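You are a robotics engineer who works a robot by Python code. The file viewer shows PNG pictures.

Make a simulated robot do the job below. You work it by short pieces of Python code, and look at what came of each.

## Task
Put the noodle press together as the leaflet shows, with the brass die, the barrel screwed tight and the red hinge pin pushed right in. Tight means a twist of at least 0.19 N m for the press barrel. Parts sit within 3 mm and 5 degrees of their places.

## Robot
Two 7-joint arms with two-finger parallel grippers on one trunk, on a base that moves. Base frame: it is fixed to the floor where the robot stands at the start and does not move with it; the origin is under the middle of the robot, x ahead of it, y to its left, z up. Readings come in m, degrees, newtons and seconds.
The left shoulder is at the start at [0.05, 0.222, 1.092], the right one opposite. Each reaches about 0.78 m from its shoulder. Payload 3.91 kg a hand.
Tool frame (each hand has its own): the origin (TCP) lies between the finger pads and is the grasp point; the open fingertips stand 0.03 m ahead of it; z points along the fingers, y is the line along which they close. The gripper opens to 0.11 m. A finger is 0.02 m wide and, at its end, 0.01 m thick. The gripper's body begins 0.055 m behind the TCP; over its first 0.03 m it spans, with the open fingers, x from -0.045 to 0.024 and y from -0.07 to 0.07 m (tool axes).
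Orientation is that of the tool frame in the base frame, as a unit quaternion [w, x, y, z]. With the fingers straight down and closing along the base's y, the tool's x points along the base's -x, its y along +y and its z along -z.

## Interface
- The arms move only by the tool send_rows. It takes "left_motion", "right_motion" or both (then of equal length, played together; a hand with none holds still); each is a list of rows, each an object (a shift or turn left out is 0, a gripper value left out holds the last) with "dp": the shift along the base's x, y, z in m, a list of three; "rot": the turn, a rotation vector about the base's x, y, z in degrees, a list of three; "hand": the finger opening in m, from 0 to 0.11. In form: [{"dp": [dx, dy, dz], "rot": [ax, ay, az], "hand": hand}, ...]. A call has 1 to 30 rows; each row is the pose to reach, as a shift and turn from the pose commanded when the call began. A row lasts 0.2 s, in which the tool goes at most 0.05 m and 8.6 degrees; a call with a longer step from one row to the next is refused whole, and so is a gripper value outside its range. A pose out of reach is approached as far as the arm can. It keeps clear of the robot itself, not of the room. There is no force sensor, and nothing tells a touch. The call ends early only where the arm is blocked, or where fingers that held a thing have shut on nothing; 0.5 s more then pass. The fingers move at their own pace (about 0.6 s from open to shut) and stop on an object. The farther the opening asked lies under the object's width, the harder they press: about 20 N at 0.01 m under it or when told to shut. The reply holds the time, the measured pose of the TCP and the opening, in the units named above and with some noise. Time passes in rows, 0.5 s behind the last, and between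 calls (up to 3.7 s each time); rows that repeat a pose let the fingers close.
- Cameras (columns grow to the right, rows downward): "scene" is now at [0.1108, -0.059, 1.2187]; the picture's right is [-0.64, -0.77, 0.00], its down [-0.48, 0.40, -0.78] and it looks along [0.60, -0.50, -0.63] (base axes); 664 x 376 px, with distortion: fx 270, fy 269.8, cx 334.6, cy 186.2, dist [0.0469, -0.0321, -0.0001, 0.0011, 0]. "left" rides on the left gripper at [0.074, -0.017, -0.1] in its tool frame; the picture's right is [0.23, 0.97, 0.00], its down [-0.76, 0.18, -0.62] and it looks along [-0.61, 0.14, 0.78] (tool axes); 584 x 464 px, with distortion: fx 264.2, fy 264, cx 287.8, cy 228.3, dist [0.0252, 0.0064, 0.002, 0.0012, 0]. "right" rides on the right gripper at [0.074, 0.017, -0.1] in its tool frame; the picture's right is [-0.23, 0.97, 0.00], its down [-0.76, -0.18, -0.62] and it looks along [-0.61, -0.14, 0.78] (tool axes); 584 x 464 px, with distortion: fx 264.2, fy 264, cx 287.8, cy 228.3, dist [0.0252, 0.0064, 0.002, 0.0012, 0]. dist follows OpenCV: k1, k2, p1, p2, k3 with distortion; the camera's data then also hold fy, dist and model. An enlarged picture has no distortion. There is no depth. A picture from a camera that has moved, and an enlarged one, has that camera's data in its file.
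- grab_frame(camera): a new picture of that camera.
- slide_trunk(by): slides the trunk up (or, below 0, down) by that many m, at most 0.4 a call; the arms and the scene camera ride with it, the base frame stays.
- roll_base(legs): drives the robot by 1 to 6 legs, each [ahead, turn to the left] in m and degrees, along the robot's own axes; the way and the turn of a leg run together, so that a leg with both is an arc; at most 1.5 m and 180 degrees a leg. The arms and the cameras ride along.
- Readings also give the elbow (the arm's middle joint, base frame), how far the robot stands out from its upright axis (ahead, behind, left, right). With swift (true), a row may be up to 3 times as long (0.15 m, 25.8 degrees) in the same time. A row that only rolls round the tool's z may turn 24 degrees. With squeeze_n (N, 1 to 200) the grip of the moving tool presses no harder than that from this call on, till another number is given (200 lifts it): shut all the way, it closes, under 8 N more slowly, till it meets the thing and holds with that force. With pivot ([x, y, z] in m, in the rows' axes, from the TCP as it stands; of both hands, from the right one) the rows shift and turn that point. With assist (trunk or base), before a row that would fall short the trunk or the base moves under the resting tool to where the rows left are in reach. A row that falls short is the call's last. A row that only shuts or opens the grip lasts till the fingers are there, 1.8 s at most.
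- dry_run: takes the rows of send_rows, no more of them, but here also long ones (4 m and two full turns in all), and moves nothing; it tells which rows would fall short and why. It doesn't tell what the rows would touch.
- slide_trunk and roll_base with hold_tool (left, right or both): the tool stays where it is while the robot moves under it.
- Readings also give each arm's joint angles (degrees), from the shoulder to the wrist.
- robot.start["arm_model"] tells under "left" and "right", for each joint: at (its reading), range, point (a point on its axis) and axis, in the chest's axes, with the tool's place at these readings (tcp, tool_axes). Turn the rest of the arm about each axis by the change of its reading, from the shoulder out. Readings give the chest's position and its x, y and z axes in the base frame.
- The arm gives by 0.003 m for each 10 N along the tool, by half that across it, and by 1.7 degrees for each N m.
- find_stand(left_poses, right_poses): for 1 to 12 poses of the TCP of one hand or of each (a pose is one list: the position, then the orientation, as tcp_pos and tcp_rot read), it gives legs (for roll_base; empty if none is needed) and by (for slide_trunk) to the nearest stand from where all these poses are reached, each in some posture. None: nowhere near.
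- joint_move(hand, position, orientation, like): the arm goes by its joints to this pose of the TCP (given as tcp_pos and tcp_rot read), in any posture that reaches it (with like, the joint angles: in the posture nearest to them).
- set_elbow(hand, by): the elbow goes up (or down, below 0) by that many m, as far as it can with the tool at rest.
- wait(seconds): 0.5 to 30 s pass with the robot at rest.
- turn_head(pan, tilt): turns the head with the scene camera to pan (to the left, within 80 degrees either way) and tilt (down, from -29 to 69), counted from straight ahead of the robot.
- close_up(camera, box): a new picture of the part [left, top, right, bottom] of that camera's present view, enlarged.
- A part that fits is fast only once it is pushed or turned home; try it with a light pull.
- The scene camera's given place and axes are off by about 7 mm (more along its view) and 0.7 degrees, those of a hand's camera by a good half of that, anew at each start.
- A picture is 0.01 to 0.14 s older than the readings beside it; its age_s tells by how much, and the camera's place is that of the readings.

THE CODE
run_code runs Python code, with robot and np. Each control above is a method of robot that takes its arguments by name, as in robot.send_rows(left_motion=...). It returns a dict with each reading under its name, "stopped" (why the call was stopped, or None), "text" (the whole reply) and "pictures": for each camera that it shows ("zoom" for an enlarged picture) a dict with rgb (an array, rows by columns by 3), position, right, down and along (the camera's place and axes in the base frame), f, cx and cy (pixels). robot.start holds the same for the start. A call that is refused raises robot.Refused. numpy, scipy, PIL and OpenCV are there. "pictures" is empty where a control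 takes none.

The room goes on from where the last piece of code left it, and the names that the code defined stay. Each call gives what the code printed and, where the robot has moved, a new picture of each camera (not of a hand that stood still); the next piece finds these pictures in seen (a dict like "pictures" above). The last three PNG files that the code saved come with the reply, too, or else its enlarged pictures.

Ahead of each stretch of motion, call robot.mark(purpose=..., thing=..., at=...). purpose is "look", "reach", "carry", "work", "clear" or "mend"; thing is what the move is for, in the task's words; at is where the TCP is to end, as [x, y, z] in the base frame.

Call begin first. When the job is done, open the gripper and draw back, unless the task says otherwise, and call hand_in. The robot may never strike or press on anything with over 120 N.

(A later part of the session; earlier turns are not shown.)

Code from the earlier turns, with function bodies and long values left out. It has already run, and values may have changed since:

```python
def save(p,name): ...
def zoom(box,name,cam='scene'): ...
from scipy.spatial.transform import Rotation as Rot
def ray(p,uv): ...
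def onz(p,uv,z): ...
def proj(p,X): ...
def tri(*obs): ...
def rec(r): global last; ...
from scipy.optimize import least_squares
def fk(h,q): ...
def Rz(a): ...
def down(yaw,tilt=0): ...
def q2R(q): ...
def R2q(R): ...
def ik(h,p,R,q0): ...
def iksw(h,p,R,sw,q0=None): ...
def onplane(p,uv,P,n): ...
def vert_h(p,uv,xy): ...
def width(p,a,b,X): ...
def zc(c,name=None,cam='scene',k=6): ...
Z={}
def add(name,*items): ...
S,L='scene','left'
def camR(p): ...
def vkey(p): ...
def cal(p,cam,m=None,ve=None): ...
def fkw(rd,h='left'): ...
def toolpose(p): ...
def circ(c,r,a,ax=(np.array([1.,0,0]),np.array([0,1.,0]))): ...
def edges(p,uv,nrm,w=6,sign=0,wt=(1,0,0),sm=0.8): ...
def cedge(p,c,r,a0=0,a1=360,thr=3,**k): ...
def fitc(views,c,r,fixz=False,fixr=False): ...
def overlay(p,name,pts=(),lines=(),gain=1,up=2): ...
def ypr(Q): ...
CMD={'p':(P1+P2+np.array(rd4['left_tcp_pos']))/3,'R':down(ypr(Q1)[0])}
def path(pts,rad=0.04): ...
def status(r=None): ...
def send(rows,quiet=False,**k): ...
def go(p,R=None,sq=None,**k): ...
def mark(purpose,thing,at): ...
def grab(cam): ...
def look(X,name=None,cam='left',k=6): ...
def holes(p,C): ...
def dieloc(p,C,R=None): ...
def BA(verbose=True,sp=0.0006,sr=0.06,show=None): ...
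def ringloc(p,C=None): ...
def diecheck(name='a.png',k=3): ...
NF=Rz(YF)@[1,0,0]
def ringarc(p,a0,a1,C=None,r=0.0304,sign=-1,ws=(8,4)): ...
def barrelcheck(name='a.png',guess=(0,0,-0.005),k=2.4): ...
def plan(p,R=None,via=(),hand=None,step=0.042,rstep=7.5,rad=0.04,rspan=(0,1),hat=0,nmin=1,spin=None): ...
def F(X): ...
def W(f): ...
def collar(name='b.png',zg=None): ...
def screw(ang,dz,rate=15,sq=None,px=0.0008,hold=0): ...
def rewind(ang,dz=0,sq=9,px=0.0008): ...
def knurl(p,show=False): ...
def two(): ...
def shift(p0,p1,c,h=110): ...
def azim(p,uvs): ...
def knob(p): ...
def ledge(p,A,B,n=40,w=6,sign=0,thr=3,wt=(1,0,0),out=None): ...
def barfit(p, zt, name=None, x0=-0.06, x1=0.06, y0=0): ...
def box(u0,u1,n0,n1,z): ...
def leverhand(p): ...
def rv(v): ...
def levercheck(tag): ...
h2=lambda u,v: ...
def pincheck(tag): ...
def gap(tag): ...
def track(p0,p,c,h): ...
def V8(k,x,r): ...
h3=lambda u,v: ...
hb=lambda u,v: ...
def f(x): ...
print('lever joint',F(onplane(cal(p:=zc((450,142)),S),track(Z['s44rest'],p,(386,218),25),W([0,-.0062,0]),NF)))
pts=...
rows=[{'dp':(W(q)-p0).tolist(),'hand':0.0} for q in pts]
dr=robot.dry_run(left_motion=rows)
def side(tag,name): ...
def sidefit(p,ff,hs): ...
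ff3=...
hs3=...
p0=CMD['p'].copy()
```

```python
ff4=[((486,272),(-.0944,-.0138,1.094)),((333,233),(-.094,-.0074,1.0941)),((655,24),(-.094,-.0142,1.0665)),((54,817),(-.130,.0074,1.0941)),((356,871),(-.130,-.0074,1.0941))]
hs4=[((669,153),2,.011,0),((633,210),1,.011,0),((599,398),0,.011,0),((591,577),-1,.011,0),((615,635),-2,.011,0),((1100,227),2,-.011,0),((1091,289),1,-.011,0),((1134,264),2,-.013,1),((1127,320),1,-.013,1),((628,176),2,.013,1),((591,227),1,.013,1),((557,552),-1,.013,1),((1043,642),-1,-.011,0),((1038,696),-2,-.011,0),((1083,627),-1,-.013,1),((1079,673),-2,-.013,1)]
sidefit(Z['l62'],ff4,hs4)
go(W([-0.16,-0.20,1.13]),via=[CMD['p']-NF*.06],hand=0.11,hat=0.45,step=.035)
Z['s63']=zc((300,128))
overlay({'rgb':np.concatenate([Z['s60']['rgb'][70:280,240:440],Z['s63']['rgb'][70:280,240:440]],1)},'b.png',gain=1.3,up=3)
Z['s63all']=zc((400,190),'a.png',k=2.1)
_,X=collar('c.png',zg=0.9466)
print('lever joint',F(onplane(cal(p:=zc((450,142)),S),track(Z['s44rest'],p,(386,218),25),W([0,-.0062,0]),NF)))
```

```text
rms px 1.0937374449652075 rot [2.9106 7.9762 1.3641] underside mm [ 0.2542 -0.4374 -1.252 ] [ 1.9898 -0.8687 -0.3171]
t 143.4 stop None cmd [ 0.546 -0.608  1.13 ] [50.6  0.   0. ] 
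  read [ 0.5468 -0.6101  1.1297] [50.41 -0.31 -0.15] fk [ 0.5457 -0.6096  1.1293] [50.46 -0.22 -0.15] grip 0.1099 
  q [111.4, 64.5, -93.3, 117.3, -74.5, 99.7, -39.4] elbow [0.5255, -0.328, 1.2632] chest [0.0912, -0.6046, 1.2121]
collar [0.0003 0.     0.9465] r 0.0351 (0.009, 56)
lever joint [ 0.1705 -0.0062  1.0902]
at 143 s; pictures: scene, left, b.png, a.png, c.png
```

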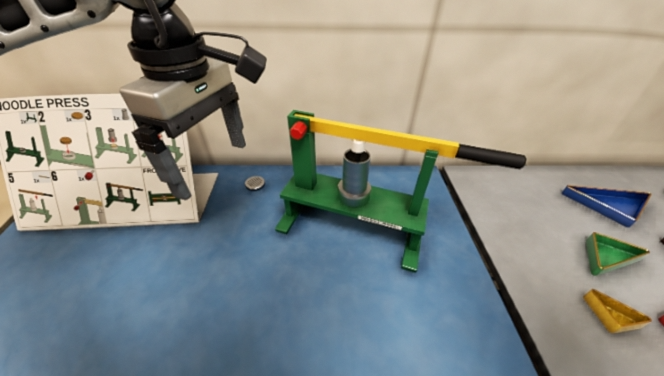

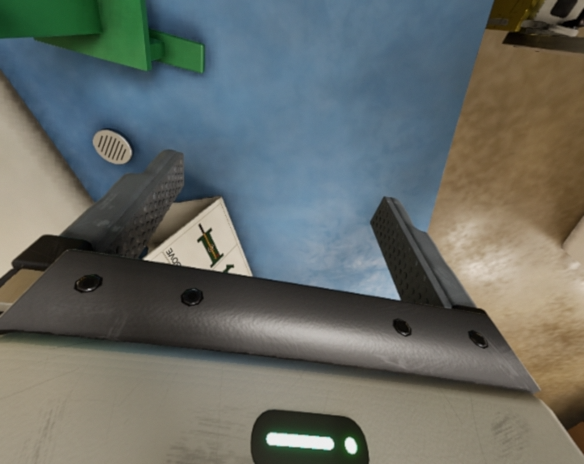

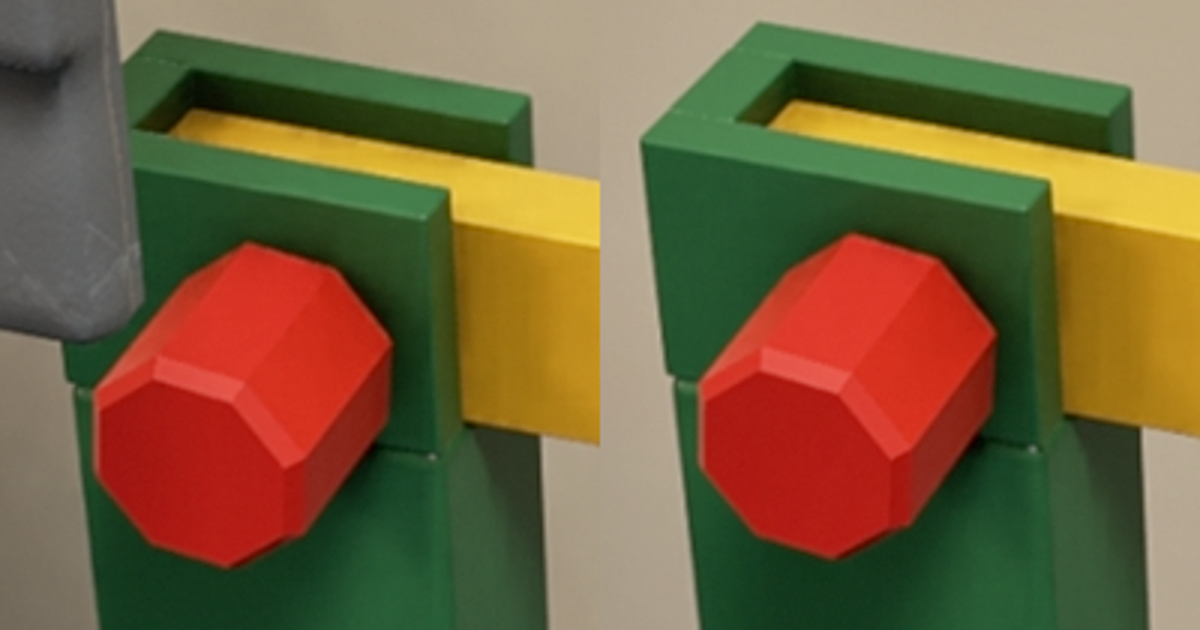

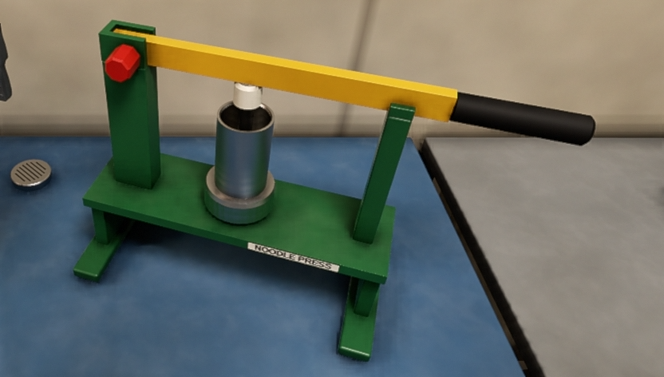

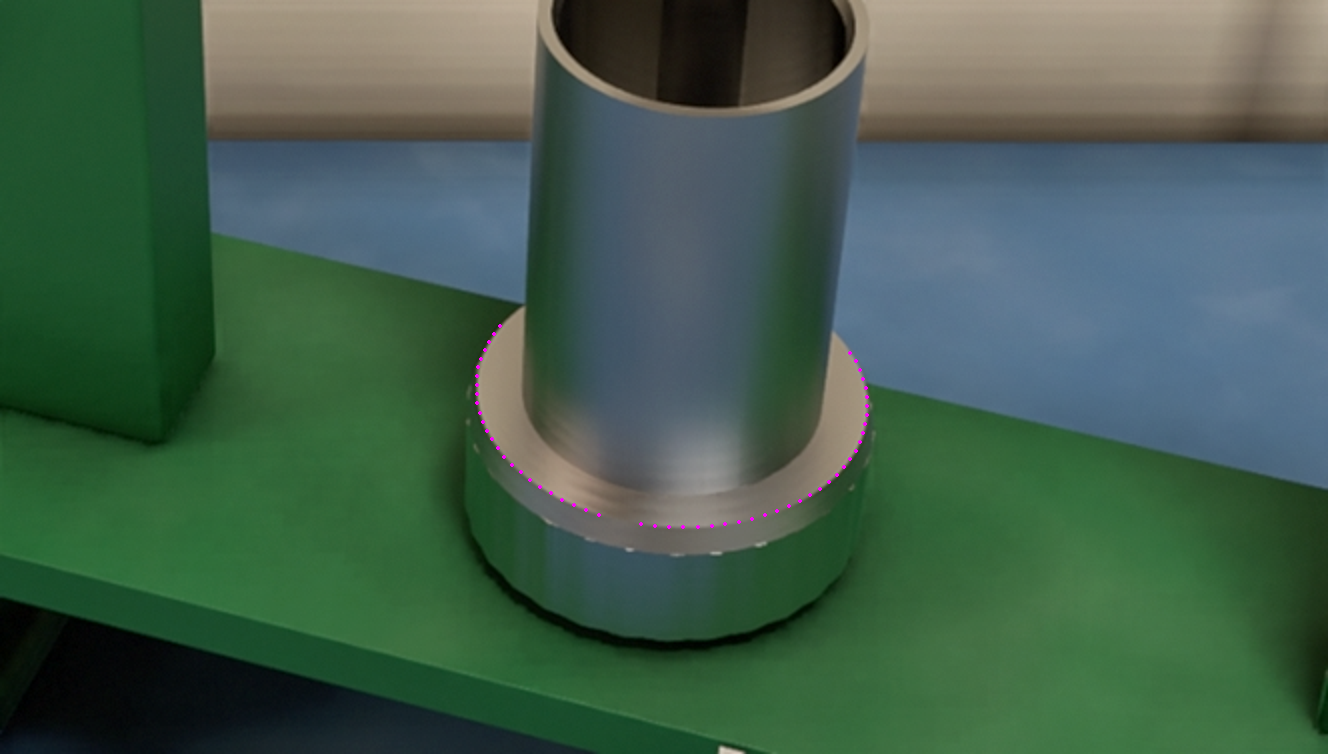

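Request:
hand_in()

```text
Handed in.
```

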